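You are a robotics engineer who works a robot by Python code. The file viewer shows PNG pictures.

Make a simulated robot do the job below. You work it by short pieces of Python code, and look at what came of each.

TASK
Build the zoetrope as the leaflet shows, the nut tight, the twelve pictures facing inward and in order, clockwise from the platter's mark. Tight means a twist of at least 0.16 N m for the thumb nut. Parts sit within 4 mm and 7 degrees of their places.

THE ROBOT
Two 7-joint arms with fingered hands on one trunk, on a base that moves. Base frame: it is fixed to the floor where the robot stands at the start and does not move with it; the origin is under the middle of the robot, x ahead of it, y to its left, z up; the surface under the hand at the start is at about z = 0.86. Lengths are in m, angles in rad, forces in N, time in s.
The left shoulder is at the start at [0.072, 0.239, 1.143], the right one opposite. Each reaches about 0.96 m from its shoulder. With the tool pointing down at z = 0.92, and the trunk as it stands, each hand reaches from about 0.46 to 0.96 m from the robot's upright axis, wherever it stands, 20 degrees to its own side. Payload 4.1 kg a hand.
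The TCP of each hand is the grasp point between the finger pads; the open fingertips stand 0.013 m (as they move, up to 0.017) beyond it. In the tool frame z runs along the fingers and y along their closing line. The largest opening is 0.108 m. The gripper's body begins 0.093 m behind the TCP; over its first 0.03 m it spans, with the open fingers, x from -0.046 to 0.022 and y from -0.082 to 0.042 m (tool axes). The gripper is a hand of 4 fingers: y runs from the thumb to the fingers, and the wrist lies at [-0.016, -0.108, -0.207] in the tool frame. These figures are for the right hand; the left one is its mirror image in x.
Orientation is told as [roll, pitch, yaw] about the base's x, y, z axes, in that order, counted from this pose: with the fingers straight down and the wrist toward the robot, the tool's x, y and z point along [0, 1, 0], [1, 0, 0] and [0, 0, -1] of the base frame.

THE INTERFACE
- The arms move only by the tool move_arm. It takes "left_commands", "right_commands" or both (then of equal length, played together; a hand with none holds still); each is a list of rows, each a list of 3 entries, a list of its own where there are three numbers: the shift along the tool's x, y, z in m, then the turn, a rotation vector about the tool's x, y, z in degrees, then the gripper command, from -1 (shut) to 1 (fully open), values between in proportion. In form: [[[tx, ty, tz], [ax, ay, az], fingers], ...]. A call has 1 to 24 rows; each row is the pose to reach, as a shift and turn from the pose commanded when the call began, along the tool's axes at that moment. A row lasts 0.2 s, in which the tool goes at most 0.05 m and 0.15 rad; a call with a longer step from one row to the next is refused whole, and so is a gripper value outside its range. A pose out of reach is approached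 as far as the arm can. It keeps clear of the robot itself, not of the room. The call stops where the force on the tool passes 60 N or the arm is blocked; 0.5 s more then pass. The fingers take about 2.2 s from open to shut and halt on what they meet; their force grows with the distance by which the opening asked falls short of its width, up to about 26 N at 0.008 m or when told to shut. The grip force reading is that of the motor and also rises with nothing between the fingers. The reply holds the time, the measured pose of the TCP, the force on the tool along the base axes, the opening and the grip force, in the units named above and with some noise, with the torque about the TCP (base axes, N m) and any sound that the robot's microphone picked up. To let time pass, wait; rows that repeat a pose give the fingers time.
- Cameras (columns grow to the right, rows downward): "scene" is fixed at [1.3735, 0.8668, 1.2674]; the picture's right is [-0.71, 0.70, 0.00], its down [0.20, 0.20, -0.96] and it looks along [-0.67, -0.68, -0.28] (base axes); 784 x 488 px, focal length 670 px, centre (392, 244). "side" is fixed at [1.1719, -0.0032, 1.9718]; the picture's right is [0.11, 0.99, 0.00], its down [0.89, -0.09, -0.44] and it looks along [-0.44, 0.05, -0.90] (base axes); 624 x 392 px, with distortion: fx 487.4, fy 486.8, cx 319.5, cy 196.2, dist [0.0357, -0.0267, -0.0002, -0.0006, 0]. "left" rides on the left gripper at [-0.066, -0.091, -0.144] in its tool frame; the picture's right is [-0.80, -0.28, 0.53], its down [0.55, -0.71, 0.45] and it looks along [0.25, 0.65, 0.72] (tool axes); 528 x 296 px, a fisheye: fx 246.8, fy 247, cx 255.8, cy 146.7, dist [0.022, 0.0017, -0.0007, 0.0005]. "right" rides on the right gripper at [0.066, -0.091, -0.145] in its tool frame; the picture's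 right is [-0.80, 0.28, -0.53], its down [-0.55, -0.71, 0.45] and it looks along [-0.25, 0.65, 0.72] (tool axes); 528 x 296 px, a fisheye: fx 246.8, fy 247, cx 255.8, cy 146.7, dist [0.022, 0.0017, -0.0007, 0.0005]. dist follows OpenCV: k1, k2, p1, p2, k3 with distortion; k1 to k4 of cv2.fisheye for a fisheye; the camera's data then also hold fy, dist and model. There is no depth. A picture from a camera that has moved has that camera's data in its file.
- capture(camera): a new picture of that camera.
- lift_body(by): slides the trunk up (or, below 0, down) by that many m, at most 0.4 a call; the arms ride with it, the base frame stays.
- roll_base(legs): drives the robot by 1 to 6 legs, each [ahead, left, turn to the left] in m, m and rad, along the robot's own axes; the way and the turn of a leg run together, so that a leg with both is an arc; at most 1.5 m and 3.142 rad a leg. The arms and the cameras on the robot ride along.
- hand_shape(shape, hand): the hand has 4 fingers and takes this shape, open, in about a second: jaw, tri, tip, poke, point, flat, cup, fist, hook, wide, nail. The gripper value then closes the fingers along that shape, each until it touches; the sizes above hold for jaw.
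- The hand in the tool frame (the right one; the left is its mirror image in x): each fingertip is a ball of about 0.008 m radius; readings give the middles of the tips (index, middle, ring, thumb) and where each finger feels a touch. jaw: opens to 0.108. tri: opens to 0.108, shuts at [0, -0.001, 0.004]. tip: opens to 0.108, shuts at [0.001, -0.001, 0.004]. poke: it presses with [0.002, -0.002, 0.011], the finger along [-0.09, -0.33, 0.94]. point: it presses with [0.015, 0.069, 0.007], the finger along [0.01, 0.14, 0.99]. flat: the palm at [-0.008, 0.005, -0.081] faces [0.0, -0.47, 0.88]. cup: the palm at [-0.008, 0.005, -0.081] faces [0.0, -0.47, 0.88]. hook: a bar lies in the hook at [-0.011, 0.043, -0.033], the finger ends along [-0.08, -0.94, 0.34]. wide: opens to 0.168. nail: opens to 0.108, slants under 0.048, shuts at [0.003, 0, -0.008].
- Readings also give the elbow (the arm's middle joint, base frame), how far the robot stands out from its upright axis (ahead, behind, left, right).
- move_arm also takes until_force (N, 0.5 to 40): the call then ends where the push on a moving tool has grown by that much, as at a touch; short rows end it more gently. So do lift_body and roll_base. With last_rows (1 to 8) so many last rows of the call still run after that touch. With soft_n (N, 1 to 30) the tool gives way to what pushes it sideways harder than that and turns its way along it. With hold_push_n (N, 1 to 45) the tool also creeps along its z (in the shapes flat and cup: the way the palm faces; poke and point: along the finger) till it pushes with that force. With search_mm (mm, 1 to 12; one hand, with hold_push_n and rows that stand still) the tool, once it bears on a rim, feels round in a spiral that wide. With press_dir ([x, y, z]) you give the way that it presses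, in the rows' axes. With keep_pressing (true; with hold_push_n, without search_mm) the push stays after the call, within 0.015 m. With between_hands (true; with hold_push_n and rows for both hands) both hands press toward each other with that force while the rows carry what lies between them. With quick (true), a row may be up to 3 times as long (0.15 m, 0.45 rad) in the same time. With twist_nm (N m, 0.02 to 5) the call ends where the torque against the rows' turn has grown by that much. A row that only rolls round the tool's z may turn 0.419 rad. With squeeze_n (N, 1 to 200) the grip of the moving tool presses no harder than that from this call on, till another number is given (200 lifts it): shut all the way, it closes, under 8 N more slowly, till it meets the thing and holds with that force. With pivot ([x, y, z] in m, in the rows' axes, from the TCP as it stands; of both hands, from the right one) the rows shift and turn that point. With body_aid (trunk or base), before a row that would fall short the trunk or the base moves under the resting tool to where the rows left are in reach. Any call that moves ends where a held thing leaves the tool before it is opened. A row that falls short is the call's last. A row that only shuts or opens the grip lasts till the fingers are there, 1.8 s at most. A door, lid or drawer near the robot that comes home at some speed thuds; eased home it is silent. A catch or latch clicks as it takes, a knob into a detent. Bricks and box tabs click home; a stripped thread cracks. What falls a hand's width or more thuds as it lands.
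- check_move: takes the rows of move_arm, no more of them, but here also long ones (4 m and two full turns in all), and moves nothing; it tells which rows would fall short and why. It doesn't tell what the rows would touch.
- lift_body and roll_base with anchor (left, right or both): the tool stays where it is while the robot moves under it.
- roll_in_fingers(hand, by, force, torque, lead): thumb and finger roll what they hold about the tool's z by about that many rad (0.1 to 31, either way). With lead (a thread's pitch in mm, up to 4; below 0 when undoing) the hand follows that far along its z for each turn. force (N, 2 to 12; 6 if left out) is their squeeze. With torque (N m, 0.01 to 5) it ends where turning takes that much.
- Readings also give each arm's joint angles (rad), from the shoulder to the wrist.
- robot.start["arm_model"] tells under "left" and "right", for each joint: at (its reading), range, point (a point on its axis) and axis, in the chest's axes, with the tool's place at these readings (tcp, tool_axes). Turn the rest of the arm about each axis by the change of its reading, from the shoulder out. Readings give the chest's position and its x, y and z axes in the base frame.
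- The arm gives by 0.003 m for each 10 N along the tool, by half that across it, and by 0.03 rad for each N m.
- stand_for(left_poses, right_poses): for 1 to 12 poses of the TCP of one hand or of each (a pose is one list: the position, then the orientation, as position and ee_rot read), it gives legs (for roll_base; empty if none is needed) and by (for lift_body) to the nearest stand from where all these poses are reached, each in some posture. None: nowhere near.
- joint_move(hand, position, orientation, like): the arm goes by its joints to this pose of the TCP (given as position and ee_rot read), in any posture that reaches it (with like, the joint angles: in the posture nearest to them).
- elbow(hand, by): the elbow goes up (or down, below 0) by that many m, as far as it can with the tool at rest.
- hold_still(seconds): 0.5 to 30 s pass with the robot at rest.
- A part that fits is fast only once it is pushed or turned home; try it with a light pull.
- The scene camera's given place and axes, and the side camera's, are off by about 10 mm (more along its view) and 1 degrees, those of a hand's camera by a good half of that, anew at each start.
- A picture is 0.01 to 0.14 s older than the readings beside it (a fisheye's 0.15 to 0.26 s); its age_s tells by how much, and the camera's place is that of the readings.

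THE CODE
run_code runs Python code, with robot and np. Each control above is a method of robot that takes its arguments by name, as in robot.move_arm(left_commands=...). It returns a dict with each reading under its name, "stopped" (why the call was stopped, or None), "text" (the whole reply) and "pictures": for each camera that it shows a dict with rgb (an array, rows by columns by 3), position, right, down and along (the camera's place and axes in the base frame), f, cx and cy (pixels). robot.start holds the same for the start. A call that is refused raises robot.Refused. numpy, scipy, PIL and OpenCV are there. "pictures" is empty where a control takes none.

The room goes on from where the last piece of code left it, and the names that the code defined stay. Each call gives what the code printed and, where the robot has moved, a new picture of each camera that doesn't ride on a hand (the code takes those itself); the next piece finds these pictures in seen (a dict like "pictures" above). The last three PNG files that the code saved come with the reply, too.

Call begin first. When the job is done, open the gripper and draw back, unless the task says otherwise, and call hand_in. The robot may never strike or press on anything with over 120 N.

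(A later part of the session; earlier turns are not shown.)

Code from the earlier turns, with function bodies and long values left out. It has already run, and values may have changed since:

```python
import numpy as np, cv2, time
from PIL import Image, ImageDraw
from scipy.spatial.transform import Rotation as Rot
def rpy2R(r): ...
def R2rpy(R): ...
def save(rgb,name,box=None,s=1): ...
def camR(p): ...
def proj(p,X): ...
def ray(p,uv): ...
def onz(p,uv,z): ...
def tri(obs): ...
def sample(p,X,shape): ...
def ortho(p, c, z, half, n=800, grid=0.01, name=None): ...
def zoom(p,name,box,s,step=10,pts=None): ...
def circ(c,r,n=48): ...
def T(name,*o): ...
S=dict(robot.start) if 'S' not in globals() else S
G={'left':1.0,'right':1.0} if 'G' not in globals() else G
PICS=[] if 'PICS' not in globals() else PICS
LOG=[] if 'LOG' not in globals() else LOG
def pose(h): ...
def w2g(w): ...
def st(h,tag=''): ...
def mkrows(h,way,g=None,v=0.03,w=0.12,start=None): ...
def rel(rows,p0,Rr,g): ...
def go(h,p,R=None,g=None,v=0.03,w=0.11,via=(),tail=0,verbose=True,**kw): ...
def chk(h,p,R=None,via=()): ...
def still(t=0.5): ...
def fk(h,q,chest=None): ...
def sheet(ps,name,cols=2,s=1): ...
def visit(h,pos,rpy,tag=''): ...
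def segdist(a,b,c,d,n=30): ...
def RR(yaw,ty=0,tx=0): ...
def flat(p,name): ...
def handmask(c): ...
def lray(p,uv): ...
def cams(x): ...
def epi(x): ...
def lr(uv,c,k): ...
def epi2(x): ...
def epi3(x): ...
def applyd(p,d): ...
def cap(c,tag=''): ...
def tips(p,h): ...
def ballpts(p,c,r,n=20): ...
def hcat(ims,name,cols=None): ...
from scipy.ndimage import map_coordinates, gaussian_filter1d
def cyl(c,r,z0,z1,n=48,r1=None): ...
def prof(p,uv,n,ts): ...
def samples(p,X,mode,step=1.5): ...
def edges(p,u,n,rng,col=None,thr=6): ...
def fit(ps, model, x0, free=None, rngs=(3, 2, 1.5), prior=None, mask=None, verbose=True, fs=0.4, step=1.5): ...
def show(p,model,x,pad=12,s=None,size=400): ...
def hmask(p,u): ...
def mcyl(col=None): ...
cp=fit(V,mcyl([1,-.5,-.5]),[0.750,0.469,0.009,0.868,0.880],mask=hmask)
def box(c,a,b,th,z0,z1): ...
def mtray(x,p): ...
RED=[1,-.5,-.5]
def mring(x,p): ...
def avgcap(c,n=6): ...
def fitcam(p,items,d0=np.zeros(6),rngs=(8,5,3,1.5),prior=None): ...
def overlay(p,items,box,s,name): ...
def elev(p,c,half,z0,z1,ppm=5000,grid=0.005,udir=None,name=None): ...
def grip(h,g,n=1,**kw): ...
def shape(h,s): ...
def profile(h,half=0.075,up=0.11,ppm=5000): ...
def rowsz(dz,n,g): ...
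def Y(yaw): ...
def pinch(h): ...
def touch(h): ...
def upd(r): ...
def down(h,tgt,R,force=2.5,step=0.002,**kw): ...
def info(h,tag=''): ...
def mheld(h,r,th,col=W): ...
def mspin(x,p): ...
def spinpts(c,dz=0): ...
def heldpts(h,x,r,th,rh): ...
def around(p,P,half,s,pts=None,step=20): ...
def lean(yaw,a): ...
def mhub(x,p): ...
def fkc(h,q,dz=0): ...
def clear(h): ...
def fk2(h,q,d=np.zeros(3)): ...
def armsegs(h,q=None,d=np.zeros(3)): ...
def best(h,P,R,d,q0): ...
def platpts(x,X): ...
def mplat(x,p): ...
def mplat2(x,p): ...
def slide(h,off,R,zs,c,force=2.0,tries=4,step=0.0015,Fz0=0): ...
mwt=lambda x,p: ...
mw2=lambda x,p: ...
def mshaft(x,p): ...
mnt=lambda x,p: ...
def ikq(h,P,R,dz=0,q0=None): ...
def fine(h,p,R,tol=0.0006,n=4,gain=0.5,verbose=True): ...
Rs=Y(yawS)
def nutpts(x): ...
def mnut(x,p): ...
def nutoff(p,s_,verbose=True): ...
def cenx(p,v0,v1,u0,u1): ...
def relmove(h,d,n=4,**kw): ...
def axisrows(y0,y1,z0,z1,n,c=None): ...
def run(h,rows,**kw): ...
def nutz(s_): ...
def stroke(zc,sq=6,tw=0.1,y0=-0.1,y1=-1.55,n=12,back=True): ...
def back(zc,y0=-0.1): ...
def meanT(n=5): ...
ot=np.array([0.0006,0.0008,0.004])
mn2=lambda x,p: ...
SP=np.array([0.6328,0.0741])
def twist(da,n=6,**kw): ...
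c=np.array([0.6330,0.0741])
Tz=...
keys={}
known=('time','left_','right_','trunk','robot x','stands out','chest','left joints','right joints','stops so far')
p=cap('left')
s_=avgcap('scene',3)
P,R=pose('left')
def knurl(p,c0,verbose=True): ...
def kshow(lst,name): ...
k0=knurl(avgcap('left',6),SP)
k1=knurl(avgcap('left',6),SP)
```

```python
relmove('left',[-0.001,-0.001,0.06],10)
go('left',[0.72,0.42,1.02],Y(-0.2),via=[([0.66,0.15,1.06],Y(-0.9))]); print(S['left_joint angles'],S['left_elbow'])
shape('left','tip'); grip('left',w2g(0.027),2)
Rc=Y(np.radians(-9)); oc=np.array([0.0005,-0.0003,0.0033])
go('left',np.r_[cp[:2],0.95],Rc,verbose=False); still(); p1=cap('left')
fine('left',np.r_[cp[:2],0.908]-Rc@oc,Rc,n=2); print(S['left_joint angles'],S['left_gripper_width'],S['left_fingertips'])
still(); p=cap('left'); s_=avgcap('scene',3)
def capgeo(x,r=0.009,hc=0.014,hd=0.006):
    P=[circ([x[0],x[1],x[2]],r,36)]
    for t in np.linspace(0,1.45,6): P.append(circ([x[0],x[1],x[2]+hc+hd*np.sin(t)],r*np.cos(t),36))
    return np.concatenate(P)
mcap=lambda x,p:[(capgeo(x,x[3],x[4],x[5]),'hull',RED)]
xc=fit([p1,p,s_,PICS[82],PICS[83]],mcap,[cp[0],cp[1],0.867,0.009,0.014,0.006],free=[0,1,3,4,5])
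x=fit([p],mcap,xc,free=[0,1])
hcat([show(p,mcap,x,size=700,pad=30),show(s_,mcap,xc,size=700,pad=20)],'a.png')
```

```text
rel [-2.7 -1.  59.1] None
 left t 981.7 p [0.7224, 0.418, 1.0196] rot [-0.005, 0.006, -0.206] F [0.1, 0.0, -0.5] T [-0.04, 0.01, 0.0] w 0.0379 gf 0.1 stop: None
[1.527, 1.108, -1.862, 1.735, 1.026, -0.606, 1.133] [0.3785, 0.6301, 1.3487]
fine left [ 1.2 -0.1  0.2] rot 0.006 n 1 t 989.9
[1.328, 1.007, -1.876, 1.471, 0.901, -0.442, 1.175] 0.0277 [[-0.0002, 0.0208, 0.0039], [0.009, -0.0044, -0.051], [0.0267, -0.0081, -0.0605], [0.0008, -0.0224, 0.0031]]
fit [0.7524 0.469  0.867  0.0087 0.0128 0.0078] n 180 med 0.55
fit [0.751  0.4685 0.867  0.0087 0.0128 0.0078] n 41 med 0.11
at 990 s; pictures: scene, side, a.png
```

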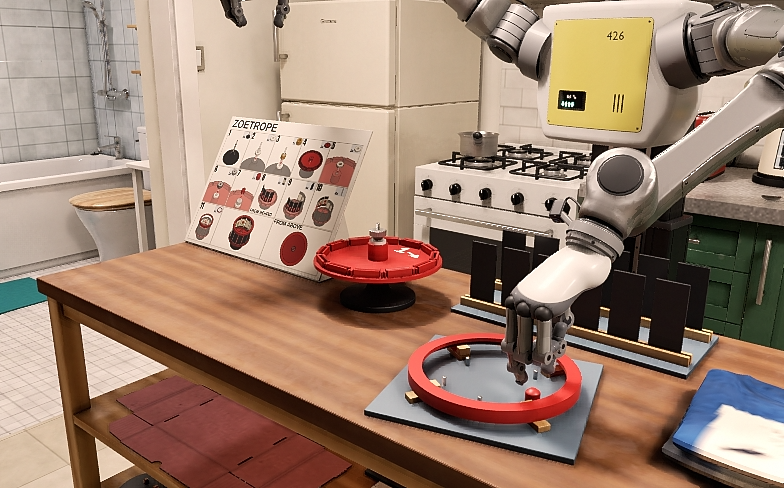

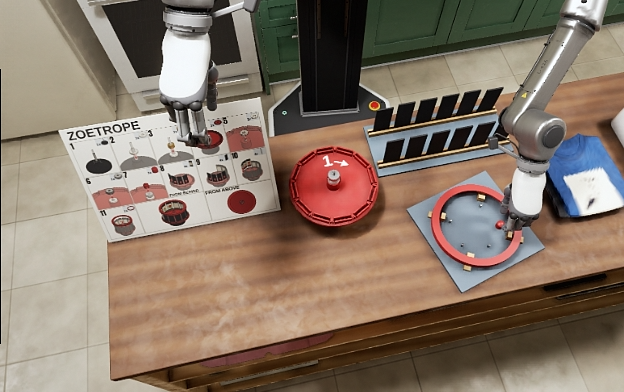

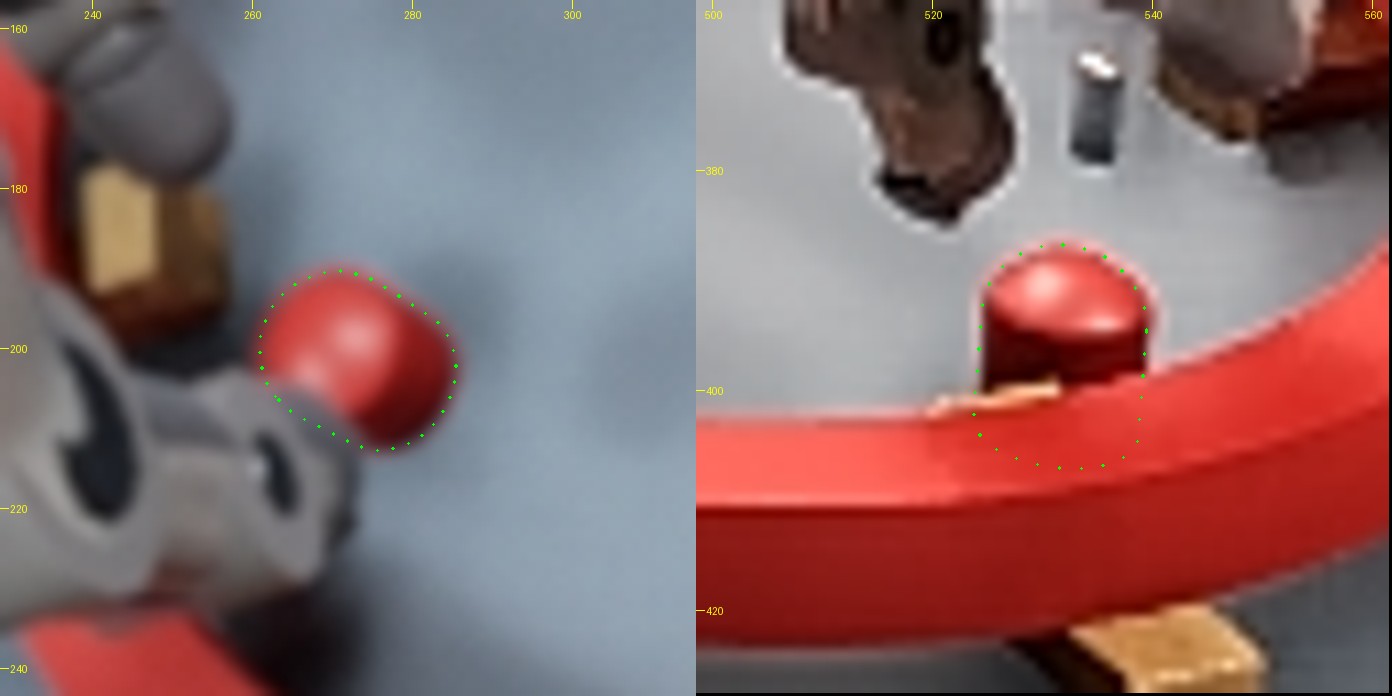

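```python
c=np.array([0.7511,0.4686])
r=down('left',np.r_[c,0.8772]-Rc@oc,Rc,2.0,0.0015)
fine('left',np.r_[c,0.8772]-Rc@oc,Rc,n=2)
p=cap('left'); x=fit([p],mcap,x,free=[0,1]); P,R=pose('left'); print('cap in tool',R.T@(np.r_[x[:2],0.877]-P),touch('left'))
grip('left',-1,4,squeeze_n=4.5); still(0.5); info('left','shut')
relmove('left',[0,0,0.008],6); still(1.0); info('left')
relmove('left',[0,0,0.012],6); still(1.0); info('left')
p=cap('left'); s_=avgcap('scene',3); P,R=pose('left')
hcat([around(p,P,36,10),around(s_,P-[0,0,0.01],30,12)],'a.png')
```

```text
down left t 994.9 p [0.7487, 0.4655, 0.8814] rot [-0.002, -0.006, -0.163] F [0.5, 0.6, -0.3] T [0.01, -0.01, 0.02] w 0.0277 gf 0.1 stop: None
   touch None tips [[-0.0002, 0.0208, 0.0039], [0.009, -0.0044, -0.051], [0.0267, -0.0081, -0.0605], [0.0008, -0.0224, 0.0031]]
fine left [0.5 0.2 0. ] rot 0.006 n 1 t 996.6
fit [0.7507 0.4679 0.867  0.0087 0.0128 0.0078] n 53 med 0.37
cap in tool [-0.0006 -0.001   0.0035] [[-0.0033, 0.022, 0.0131], None, None, None]
shut left t 998.7 p [0.752, 0.4684, 0.8809] rot [0.0, 0.001, -0.161] F [0.0, -0.1, 3.7] T [-0.04, -0.04, 0.03] w 0.0151 gf 4.3 stop: None
   touch [[-0.003, 0.0106, 0.0074], None, None, [-0.0003, -0.0101, 0.0017]] tips [[-0.0009, 0.013, 0.0039], [0.0005, -0.0176, 0.0029]]
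rel [-0.6  0.1  7.5] None
 left t 1001.2 p [0.7514, 0.4684, 0.8883] rot [0.0, 0.003, -0.161] F [0.2, 0.1, 0.1] T [0.0, -0.01, 0.01] w 0.015 gf 4.7 stop: None
   touch [[-0.0012, 0.0083, 0.0037], None, None, [0.0001, -0.0093, 0.0026]] tips [[-0.0009, 0.013, 0.0039], [-0.0005, -0.0163, 0.0028]]
rel [-0.5 -1.1 11.2] None
 left t 1003.9 p [0.7509, 0.4675, 0.8994] rot [0.0, 0.003, -0.161] F [0.2, -0.3, -0.4] T [-0.02, -0.06, 0.01] w 0.015 gf 4.2 stop: None
   touch [[-0.0012, 0.0081, 0.0023], None, None, [-0.0002, -0.0099, 0.0016]] tips [[-0.0009, 0.013, 0.0039], [-0.0005, -0.0163, 0.0028]]
at 1004 s; pictures: scene, side, a.png
```

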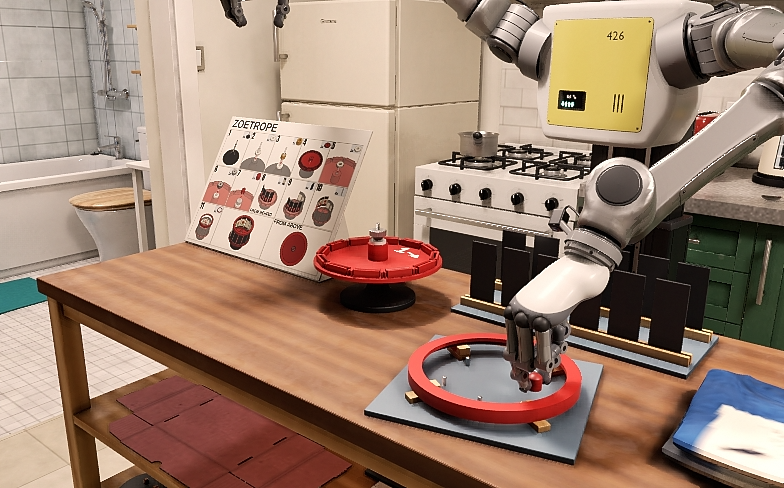

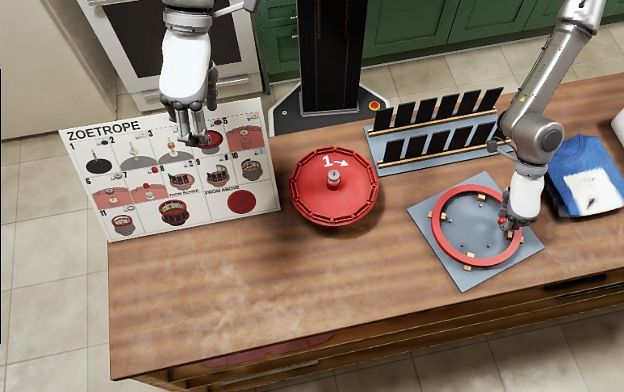

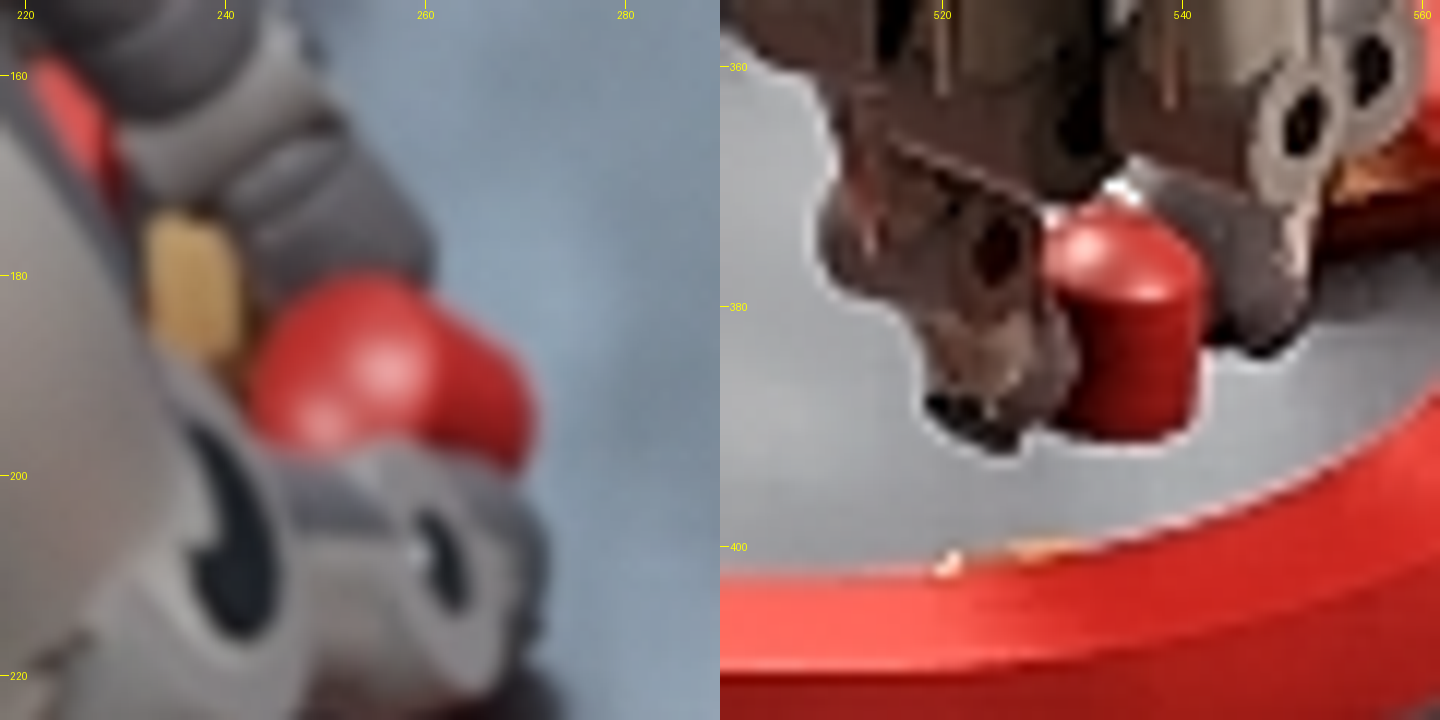

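```python
P,R=pose('left'); oc=np.array([-0.0007,-0.001,0.0135])
go('left',np.r_[SP,1.035]-Rs@oc,Rs,via=[(np.r_[P[:2],1.0],R),([0.72,0.38,1.05],R)],v=0.025); info('left'); print(S['left_joint angles'],S['left_elbow'])
fine('left',np.r_[SP,0.9995]-Rs@oc,Rs)
def mcaph(x,p):
    s=p['S']; P=np.array(s['left_position']); R=rpy2R(s['left_ee_rot'])
    X=capgeo([0,0,0],0.0088,0.0145,0.0058)*[1,1,-1]@Rot.from_rotvec([x[3],x[4],0]).as_matrix().T+x[:3]
    return [(X@R.T+P,'hull',RED)]
still(); p=cap('left'); s_=avgcap('scene',4)
xc=fit([p,s_],mcaph,[*oc,0,0],rngs=(2,1.5),prior=[.002,.002,.002,.05,.05])
P,R=pose('left'); print('cap bottom',P+R@xc[:3]); x=fit([p],mn2,SP,rngs=(3,1.5))
a=show(p,mcaph,xc,size=720,pad=25); b=show(s_,mcaph,xc,size=720,pad=20); hcat([a,b],'a.png')
```

```text
left t 1009.0 p [0.6353, 0.075, 1.0481] rot [-0.002, 0.002, -0.753] F [-0.4, -0.3, -0.2] T [0.0, 0.03, -0.03] w 0.0152 gf 4.0 stop: None
 left t 1009.0 p [0.6353, 0.075, 1.0481] rot [-0.002, 0.002, -0.753] F [-0.4, -0.3, -0.2] T [0.0, 0.03, -0.03] w 0.0152 gf 4.0 stop: None
   touch [[-0.0009, 0.0075, 0.0031], None, None, [0.0003, -0.0101, 0.0017]] tips [[-0.0009, 0.013, 0.0039], [-0.0005, -0.0163, 0.0028]]
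[1.705, 0.625, -1.798, 1.796, 1.051, -0.646, 1.127] [0.4631, 0.4552, 1.3663]
fine left [-0.2  0.1 -0.3] rot 0.006 n 3 t 1013.6
fit [ 0.0008 -0.0011  0.0137  0.0233  0.0773] n 54 med 0.30
cap bottom [0.6334 0.0753 0.9991]
fit [0.6317 0.0732] n 39 med 0.48
at 1014 s; pictures: scene, side, a.png
```

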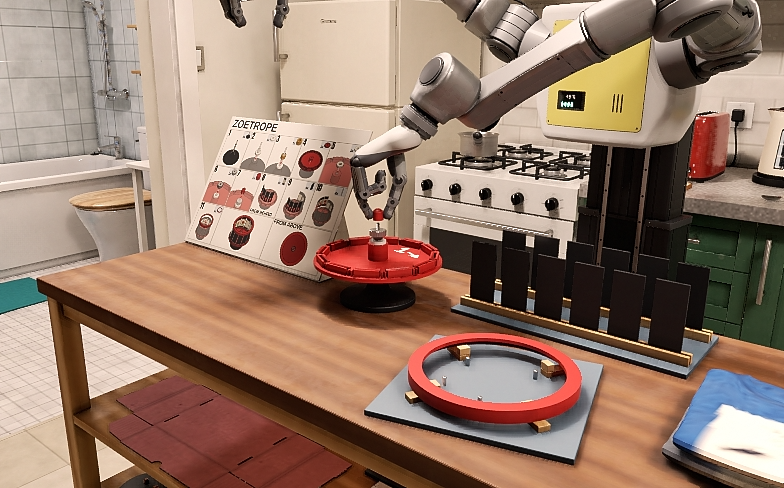

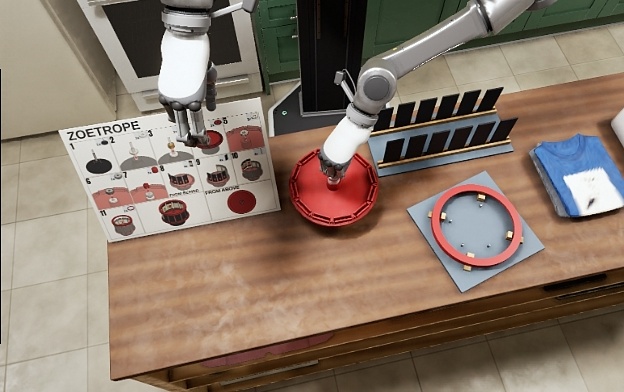

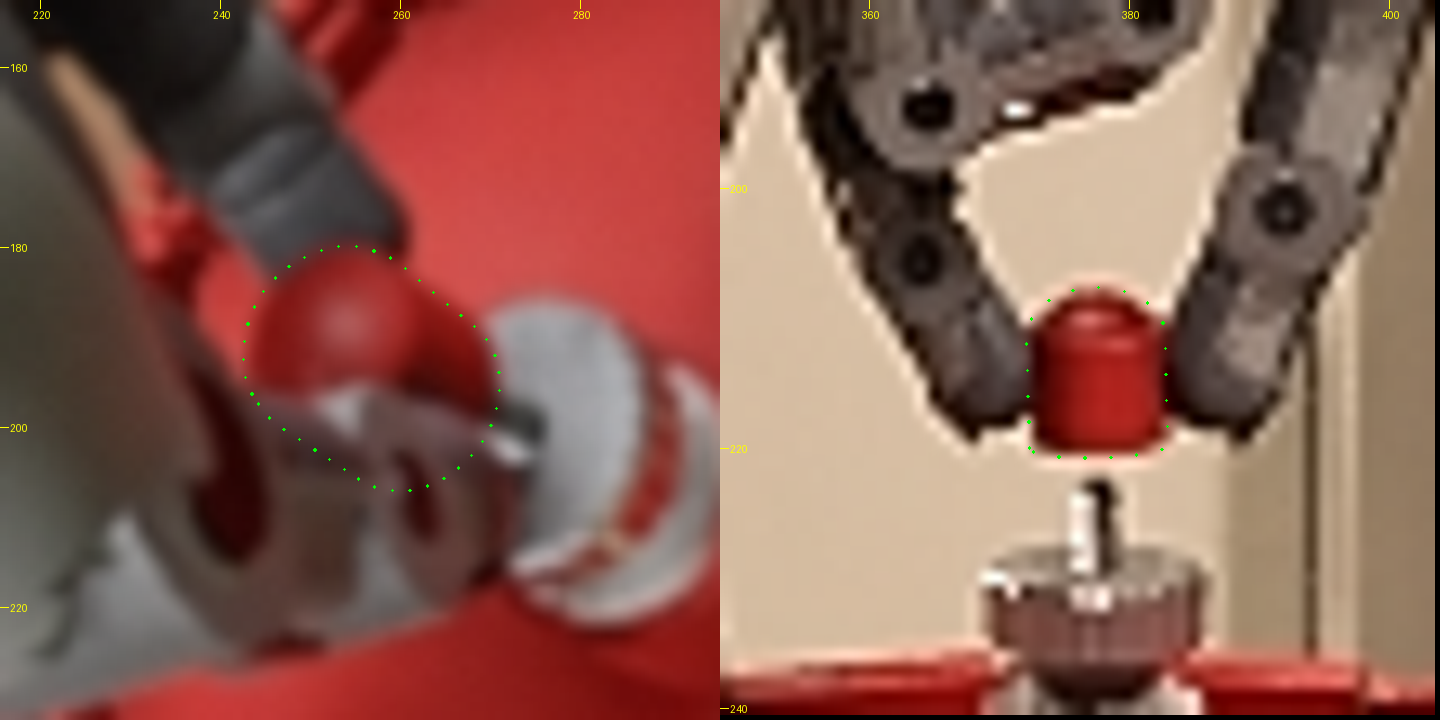

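```python
import inspect
print(S.keys())
print(pose('left'), G)
```

```text
dict_keys(['stopped', 'text', 'time', 'left_position', 'left_ee_rot', 'left_contact_force', 'left_torque', 'left_gripper_width', 'left_gripper_force', 'left_shape', 'left_fingertips', 'left_joint angles', 'left_elbow', 'right_position', 'right_ee_rot', 'right_contact_force', 'right_torque', 'right_gripper_width', 'right_gripper_force', 'right_shape', 'right_fingertips', 'right_joint angles', 'right_elbow', 'trunk travel left (down, up)', 'robot x, y, heading', 'stands out', 'chest position', 'chest axes', 'pictures', 'arm_model', "left joints allow a turn about the tool's z of", 'left hand out of reach, approached as far as the arm can', "right joints allow a turn about the tool's z of", 'stopped in row 13 (left hand)', 'stopped in row 22 (left hand)', 'stopped in row 12 (left hand)', 'stopped in row 19 (left hand)', 'stopped in row 24 (left hand)', 'stopped in row 14 (left hand)', 'right hand out of reach, approached as far as the arm can', 'stopped in row 13 (right hand)', 'stopped in row 21 (right hand)', 'stopped in row 3 (right hand)', 'stopped in row 9 (left hand)', 'stopped in row 4 (left hand)', 'stops so far', 'stopped in row 7 (left hand)', 'stopped in row 15 (left hand)', 'fingers rolled', 'strokes', 'stopped in row 5 (left hand)', 'left_mean force', 'left_touch', 'right_mean force'])
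(array([0.6337, 0.0739, 1.0128]), array([[ 0.6896,  0.7241, -0.0043],
       [ 0.7241, -0.6896,  0.0041],
       [ 0.    , -0.006 , -1.    ]])) {'left': -1, 'right': -0.07407407407407396}
at 1014 s; pictures: none, as the robot has not moved
```

```python
import dis
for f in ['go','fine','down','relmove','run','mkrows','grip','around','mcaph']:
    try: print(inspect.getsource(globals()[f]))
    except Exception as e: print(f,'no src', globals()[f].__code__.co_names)
pl=avgcap('left',3); ps=avgcap('scene',4); pd_=avgcap('side',4)
P=np.array([0.6328,0.0741,0.995])
a=around(pl,P,70,5); b=around(ps,P,35,10); c=around(pd_,P,35,10)
hcat([a,b],'c1.png')
```

```text
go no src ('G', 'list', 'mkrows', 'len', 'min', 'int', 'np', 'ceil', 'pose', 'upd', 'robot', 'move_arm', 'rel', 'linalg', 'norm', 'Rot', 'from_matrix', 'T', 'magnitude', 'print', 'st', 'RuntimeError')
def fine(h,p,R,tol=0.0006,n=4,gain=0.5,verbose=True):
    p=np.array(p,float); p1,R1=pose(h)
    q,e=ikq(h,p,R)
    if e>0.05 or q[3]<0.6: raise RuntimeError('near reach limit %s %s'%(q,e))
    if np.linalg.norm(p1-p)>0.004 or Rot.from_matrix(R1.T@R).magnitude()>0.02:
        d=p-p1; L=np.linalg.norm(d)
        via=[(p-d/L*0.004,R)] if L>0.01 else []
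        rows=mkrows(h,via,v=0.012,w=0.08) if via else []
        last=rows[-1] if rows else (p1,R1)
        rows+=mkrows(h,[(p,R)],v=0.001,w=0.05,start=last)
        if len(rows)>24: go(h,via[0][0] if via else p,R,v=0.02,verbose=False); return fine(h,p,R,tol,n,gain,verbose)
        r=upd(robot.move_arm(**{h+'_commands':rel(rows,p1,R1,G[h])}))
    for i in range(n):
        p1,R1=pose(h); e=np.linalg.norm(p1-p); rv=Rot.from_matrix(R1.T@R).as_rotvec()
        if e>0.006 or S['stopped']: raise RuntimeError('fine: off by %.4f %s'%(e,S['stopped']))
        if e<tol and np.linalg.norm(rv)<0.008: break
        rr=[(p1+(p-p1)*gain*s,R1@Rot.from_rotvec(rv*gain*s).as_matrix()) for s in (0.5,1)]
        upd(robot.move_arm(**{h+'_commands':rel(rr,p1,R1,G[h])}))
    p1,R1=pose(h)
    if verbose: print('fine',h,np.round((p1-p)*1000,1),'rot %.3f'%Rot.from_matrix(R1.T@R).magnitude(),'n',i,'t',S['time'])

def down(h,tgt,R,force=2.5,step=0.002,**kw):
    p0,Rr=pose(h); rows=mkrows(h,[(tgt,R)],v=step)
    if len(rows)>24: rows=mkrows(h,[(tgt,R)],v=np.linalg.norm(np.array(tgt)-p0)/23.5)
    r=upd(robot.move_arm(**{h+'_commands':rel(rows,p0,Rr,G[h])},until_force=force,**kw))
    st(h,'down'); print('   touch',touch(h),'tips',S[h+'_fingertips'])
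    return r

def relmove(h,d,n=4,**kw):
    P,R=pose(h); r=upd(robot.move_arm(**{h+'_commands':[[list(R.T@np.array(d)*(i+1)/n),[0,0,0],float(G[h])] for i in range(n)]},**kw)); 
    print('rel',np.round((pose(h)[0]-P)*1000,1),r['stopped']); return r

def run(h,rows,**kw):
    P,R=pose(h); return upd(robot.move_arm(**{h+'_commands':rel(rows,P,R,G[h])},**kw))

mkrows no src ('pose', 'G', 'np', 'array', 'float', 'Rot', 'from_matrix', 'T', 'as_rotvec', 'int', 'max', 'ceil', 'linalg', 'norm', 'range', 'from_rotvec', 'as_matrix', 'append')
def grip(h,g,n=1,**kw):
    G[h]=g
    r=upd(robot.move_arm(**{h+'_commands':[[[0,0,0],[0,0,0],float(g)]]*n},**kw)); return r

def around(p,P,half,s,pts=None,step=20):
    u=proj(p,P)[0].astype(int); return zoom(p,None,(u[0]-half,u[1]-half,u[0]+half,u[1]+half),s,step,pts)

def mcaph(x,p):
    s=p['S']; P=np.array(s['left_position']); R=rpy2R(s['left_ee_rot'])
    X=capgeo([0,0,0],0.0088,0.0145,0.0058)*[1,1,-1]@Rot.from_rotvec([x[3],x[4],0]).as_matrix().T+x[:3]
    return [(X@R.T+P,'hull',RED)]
at 1014 s; pictures: c1.png
```

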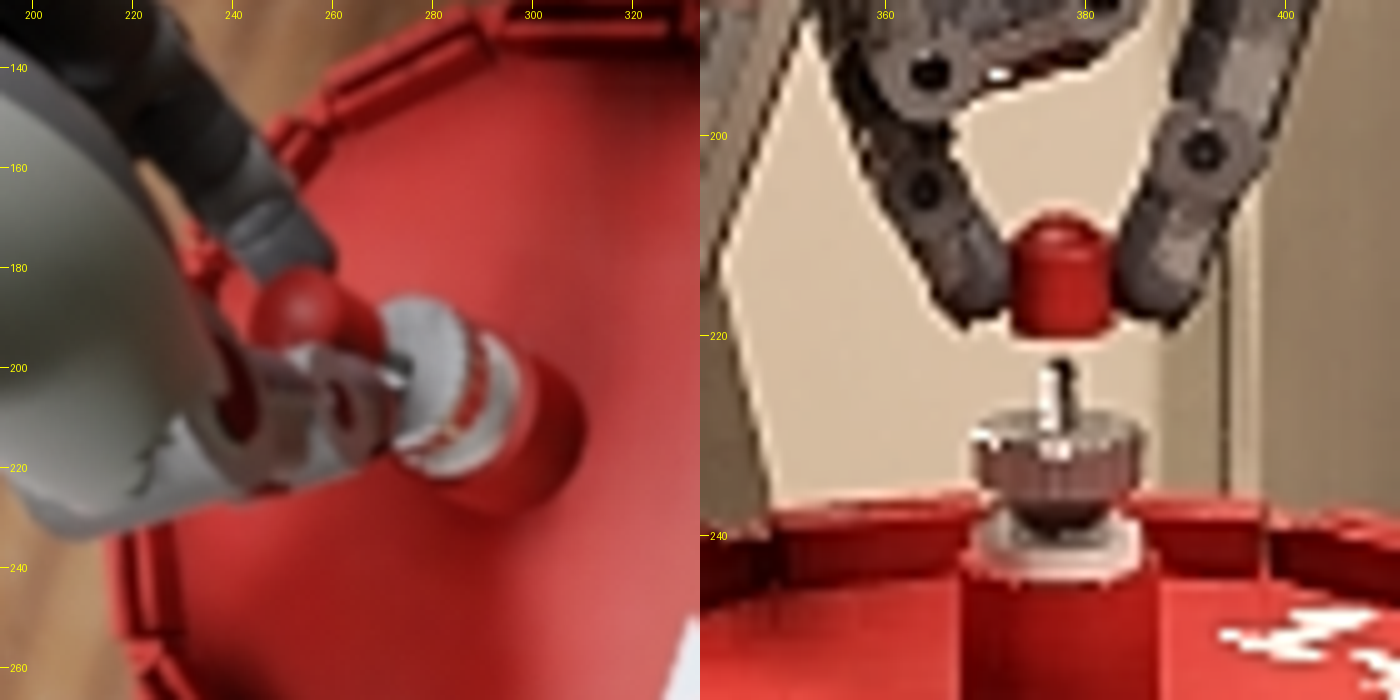

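```python
P0,R0=pose('left')
tg=P0+[-0.001,-0.0014,0]
fine('left',tg,Rs)
r=down('left',np.array([tg[0],tg[1],tg[2]-0.012]),Rs,force=1.5,step=0.001)
print(r['stopped']); print(r['text'][:900])
pl=avgcap('left',2); ps=avgcap('scene',3)
hcat([around(pl,P,70,5),around(ps,P,35,10)],'c1.png')
```

```text
fine left [-0.7 -0.5 -0.8] rot 0.006 n 3 t 1021.4
down left t 1024.3 p [0.6338, 0.0737, 1.0018] rot [-0.005, -0.013, -0.003] F [0.9, -0.3, -0.2] T [0.01, -0.02, 0.02] w 0.0134 gf 4.6 stop: None
   touch [[-0.0013, 0.0078, 0.0026], None, None, [-0.0002, -0.0099, 0.0012]] tips [[-0.0009, 0.013, 0.0039], [0.0088, -0.0032, -0.0607], [0.0274, -0.0062, -0.0682], [-0.0005, -0.0163, 0.0028]]
None
time: 1024.3
left_position: [0.6338, 0.0737, 1.0018]
left_ee_rot: [-0.005, -0.013, -0.003]
left_contact_force: [0.9, -0.3, -0.2]
left_torque: [0.01, -0.02, 0.02]
left_gripper_width: 0.0134
left_gripper_force: 4.6
left_shape: tip
left_fingertips: [[-0.0009, 0.013, 0.0039], [0.0088, -0.0032, -0.0607], [0.0274, -0.0062, -0.0682], [-0.0005, -0.0163, 0.0028]]
left_touch: [[-0.0013, 0.0078, 0.0026], -, -, [-0.0002, -0.0099, 0.0012]]
left_joint angles: [1.6, 0.464, -1.733, 1.784, 0.862, -1.23, 1.899]
left_elbow: [0.4767, 0.4083, 1.3058]
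right_position: [0.6995, -0.1491, 1.3177]
right_ee_rot: [0.002, -0.006, -0.305]
right_contact_force: [0.2, 0.3, -0.4]
right_torque: [-0.06, 0.02, -0.03]
right_gripper_width: 0.05
right_gripper_force: 0.1
right_shape: tri
right_fingertips: [[0.01, 0.0318, 0.0036], [-0.0085, 0.0317, 0.0041], [-0.0266, -0.0074, -0.0601], [-0.0034, -0.0336, 0.003]]
right_joint angle
at 1024 s; pictures: scene, side, c1.png
```

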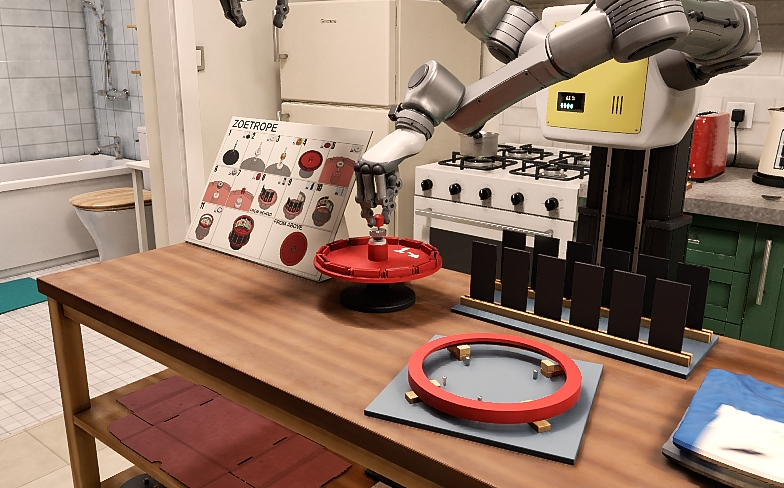

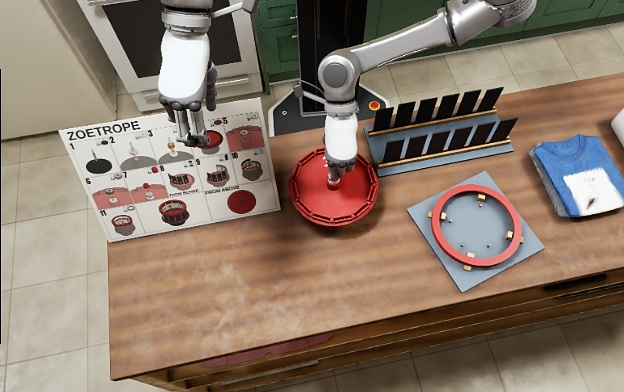

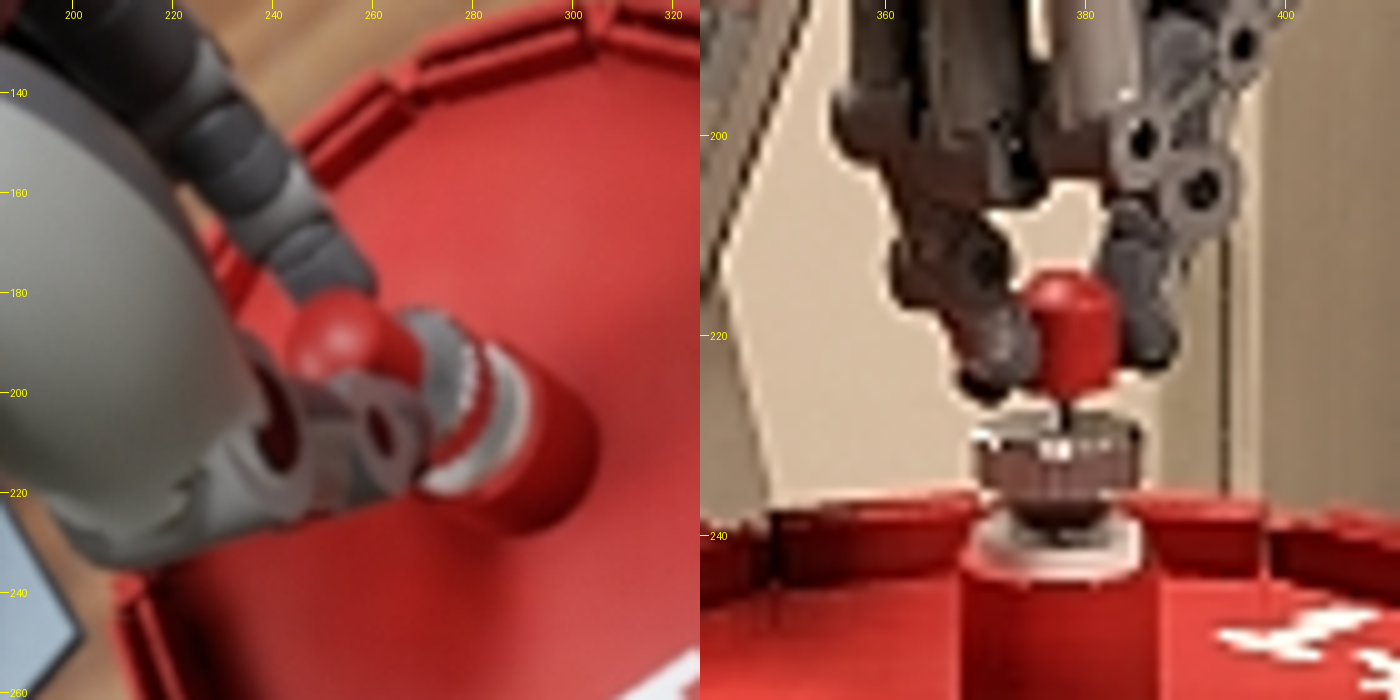

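```python
P0,R0=pose('left')
r=down('left',P0+[-0.0005,-0.0003,-0.008],Rs,force=2.0,step=0.0007)
print(r['stopped']); 
r=still(0.8); print(S['left_mean force'], S['left_position'])
pl=avgcap('left',2); ps=avgcap('scene',3)
hcat([around(pl,P,70,5),around(ps,P,35,10)],'c1.png')
```

```text
down left t 1027.3 p [0.6332, 0.0726, 0.9956] rot [-0.015, 0.005, 0.003] F [0.5, -0.1, 1.4] T [-0.01, -0.02, 0.03] w 0.0146 gf 4.4 stop: stopped in row 12 (left hand): the force on the tool changed by as much as was asked; the commanded pose now lies on the row's line, as far along as the tool got
   touch [[-0.0009, 0.0078, 0.0032], None, None, [-0.0006, -0.009, 0.0026]] tips [[-0.0009, 0.013, 0.0039], [0.0088, -0.0032, -0.0607], [0.0274, -0.0062, -0.0682], [-0.0005, -0.0163, 0.0028]]
stopped in row 12 (left hand): the force on the tool changed by as much as was asked; the commanded pose now lies on the row's line, as far along as the tool got
[1.52, -0.35, 0.61] [0.6335, 0.0724, 0.9965]
at 1028 s; pictures: scene, side, c1.png
```

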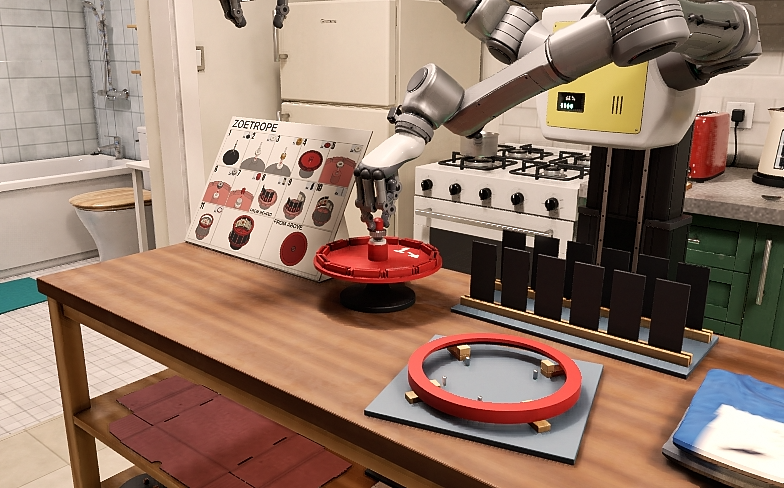

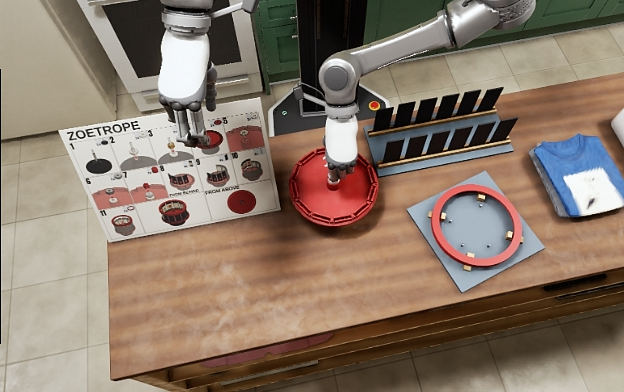

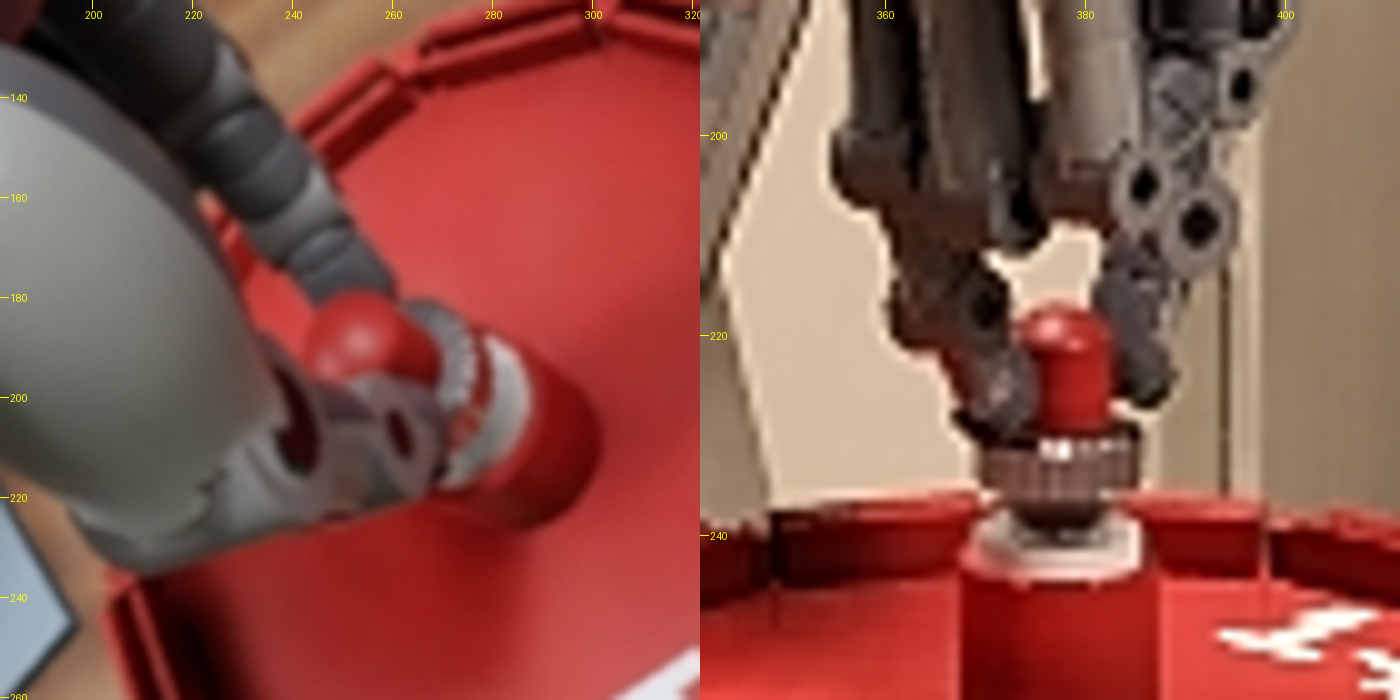

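```python
grip('left',w2g(0.03),2)
P0,R0=pose('left')
go('left',P0+[0,0,0.04],Rs,v=0.008)
pl=avgcap('left',2); ps=avgcap('scene',6)
hcat([around(pl,P,70,5),around(ps,P,35,10)],'c1.png')
print(S['text'][-600:])
```

```text
left t 1031.4 p [0.6331, 0.0725, 1.0365] rot [0.009, 0.028, 0.0] F [-0.1, -0.3, -1.2] T [0.03, 0.02, 0.01] w 0.0295 gf 0.2 stop: None

right_shape: tri
right_fingertips: [[0.01, 0.0318, 0.0036], [-0.0085, 0.0317, 0.0041], [-0.0266, -0.0074, -0.0601], [-0.0034, -0.0336, 0.003]]
right_joint angles: [2.131, 1.154, -1.946, 1.297, -1.419, 1.145, -2.321]
right_elbow: [0.3252, -0.2973, 1.5133]
left joints allow a turn about the tool's z of: [1.047, -1.92]
trunk travel left (down, up): [-0.777, 0.163]
robot x, y, heading: [0.0009, 0.1464, -0.003]
stands out: [0.766, 0.293, 0.325, 0.532]
chest position: [-0.0195, 0.1479, 1.2735]
chest axes: [[0.9999, -0.0023, 0.0155], [0.0022, 1.0, 0.0015], [-0.0155, -0.0014, 0.9999]]
stops so far: 1
at 1031 s; pictures: scene, side, c1.png
```

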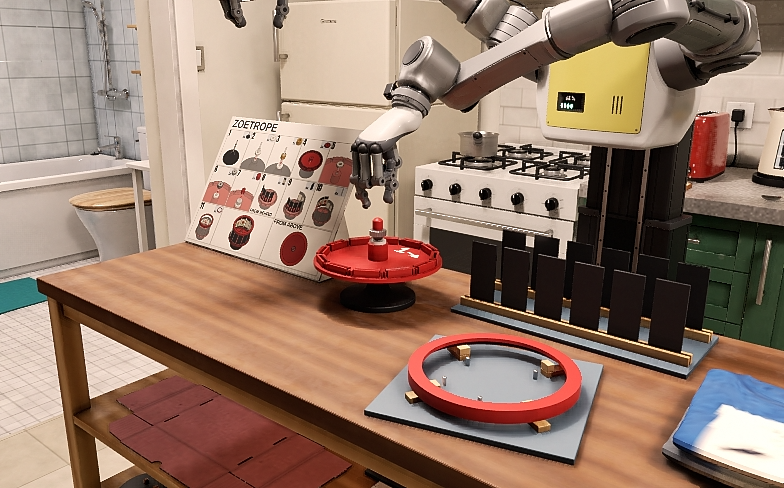

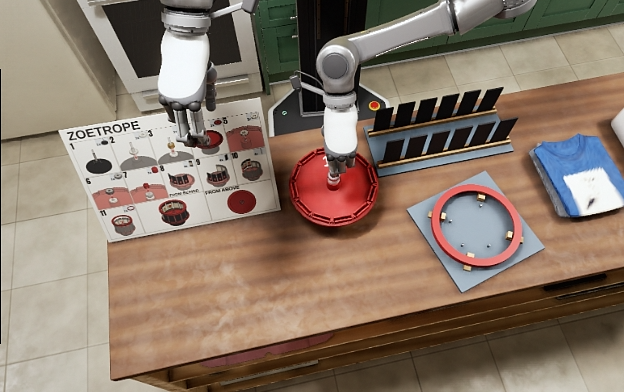

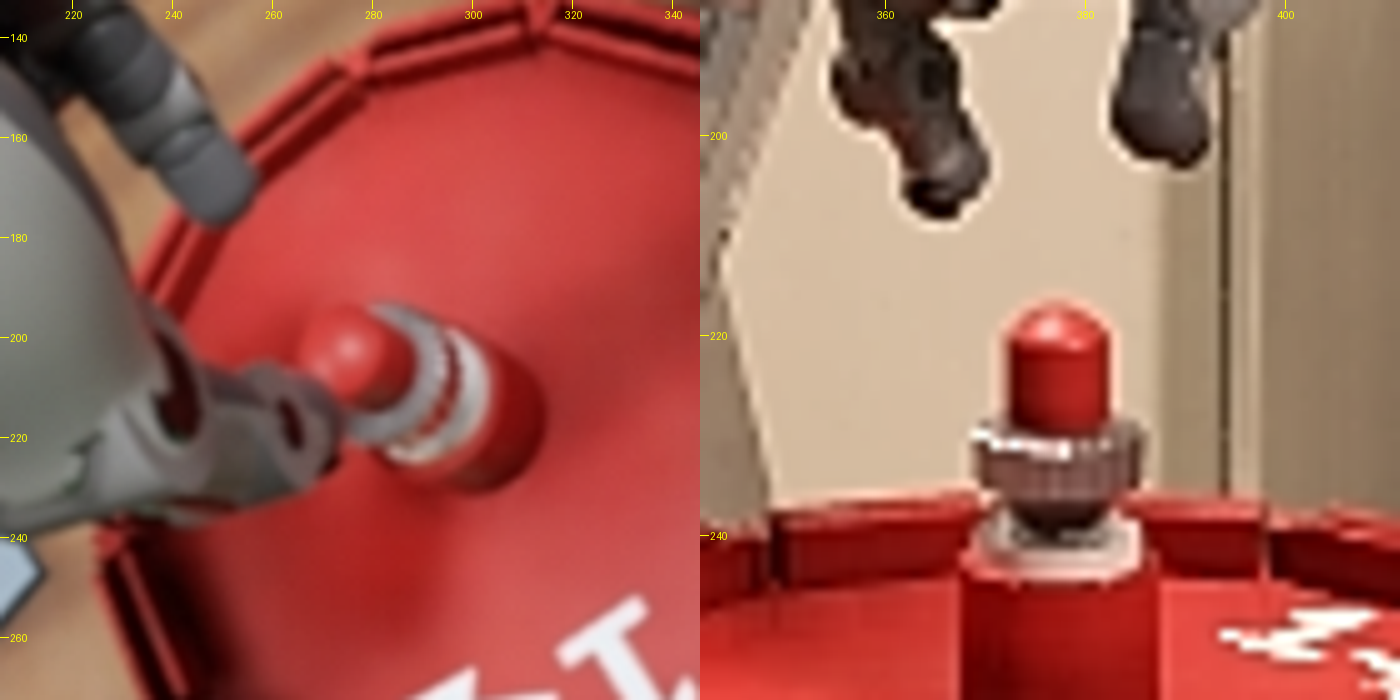

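```python
PCAP0=ps
go('left',np.array([0.6328,0.0741,1.07]),Rs,v=0.015)
shape('left','poke'); print(S['left_fingertips'], G)
off=np.array([-0.002,-0.002,0.011])
tp=np.array([0.6328,0.0738,1.010])
go('left',tp+[0,0,0.015]-Rs@off,Rs,v=0.012)
fine('left',tp-Rs@off,Rs)
pl=avgcap('left',2); ps=avgcap('scene',4)
hcat([around(pl,P,70,5),around(ps,P,35,10)],'c1.png'); print(S['left_fingertips'])
```

```text
left t 1032.4 p [0.6335, 0.071, 1.0702] rot [0.029, 0.018, 0.001] F [0.0, 0.4, -0.3] T [-0.02, -0.01, 0.0] w 0.0295 gf 0.0 stop: None
[[-0.0027, 0.004, 0.0052], [0.0099, -0.0043, -0.0465], [0.027, -0.0081, -0.0542], [-0.0057, -0.0009, -0.0429]] {'left': 1.0, 'right': -0.07407407407407396}
 left t 1035.0 p [0.6326, 0.0765, 1.0354] rot [0.029, 0.005, 0.001] F [-0.8, 0.0, -0.7] T [-0.01, 0.03, 0.01] w 0.0 gf 0.1 stop: None
fine left [ 0.1 -2.   0.7] rot 0.010 n 3 t 1039.3
[[-0.003, 0.0006, 0.0029], [0.0098, -0.0042, -0.051], [0.0267, -0.0084, -0.0598], [-0.0058, -0.0034, -0.0451]]
at 1039 s; pictures: scene, side, c1.png
```

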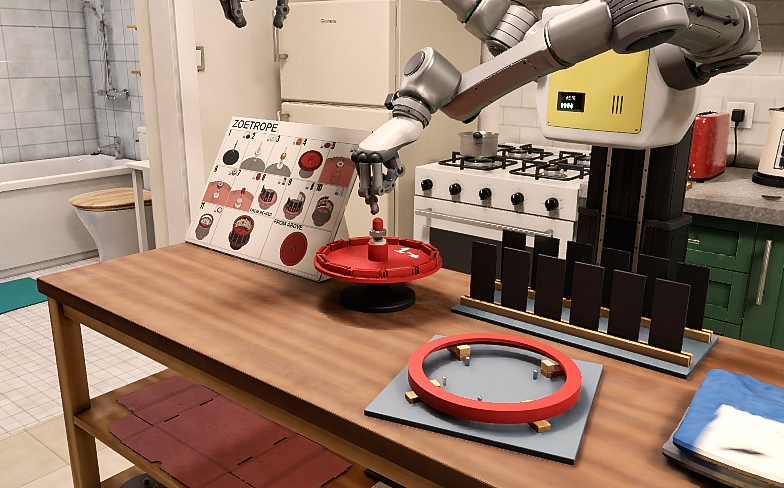

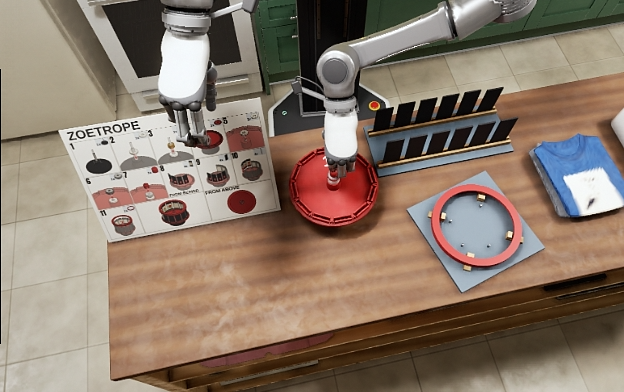

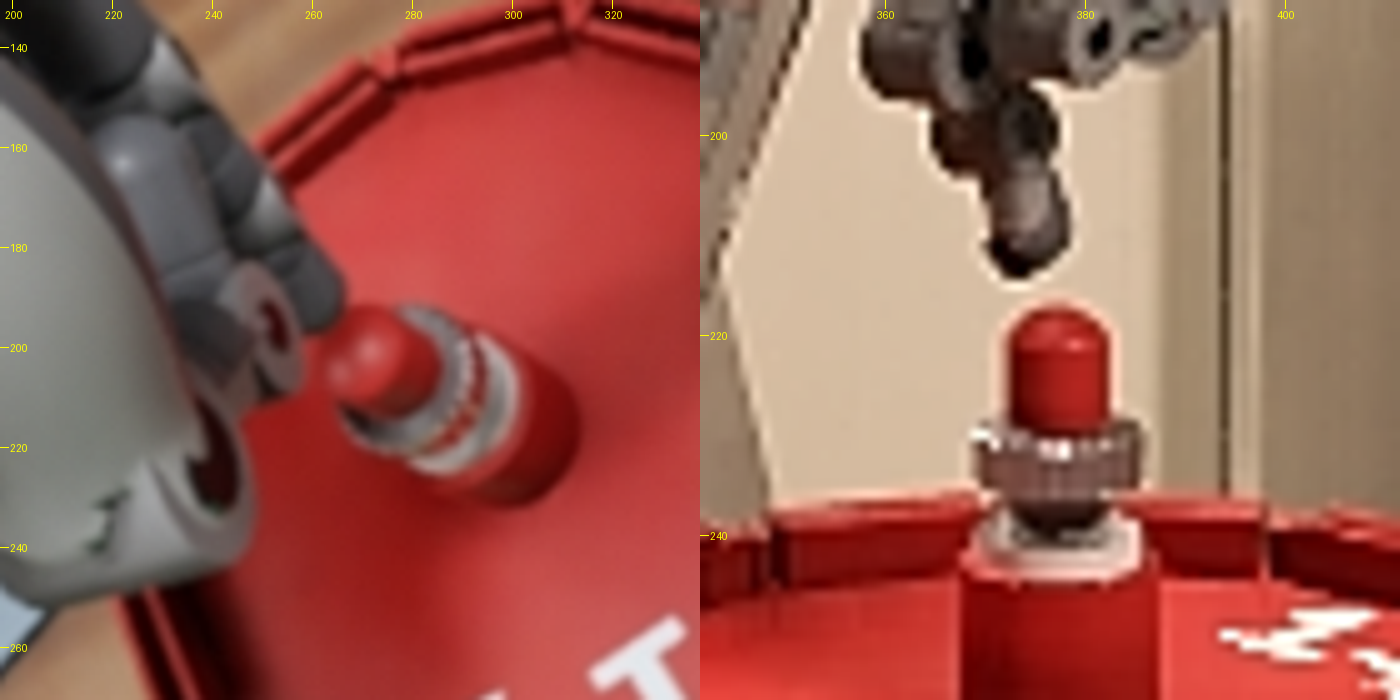

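```python
P0,R0=pose('left'); print(P0)
fine('left',P0+[-0.0048,0.0035,0],Rs)
pl=avgcap('left',2); ps=avgcap('scene',4)
hcat([around(pl,P,40,9),around(ps,P,35,10)],'c1.png'); print(S['left_fingertips'], pose('left')[0])
```

```text
[0.6357 0.0719 1.0217]
fine left [-1.   0.9 -1. ] rot 0.009 n 3 t 1043.3
[[-0.003, 0.0006, 0.0029], [0.0098, -0.0042, -0.051], [0.0267, -0.0084, -0.0598], [-0.0058, -0.0034, -0.0451]] [0.6299 0.0763 1.0207]
at 1043 s; pictures: scene, side, c1.png
```

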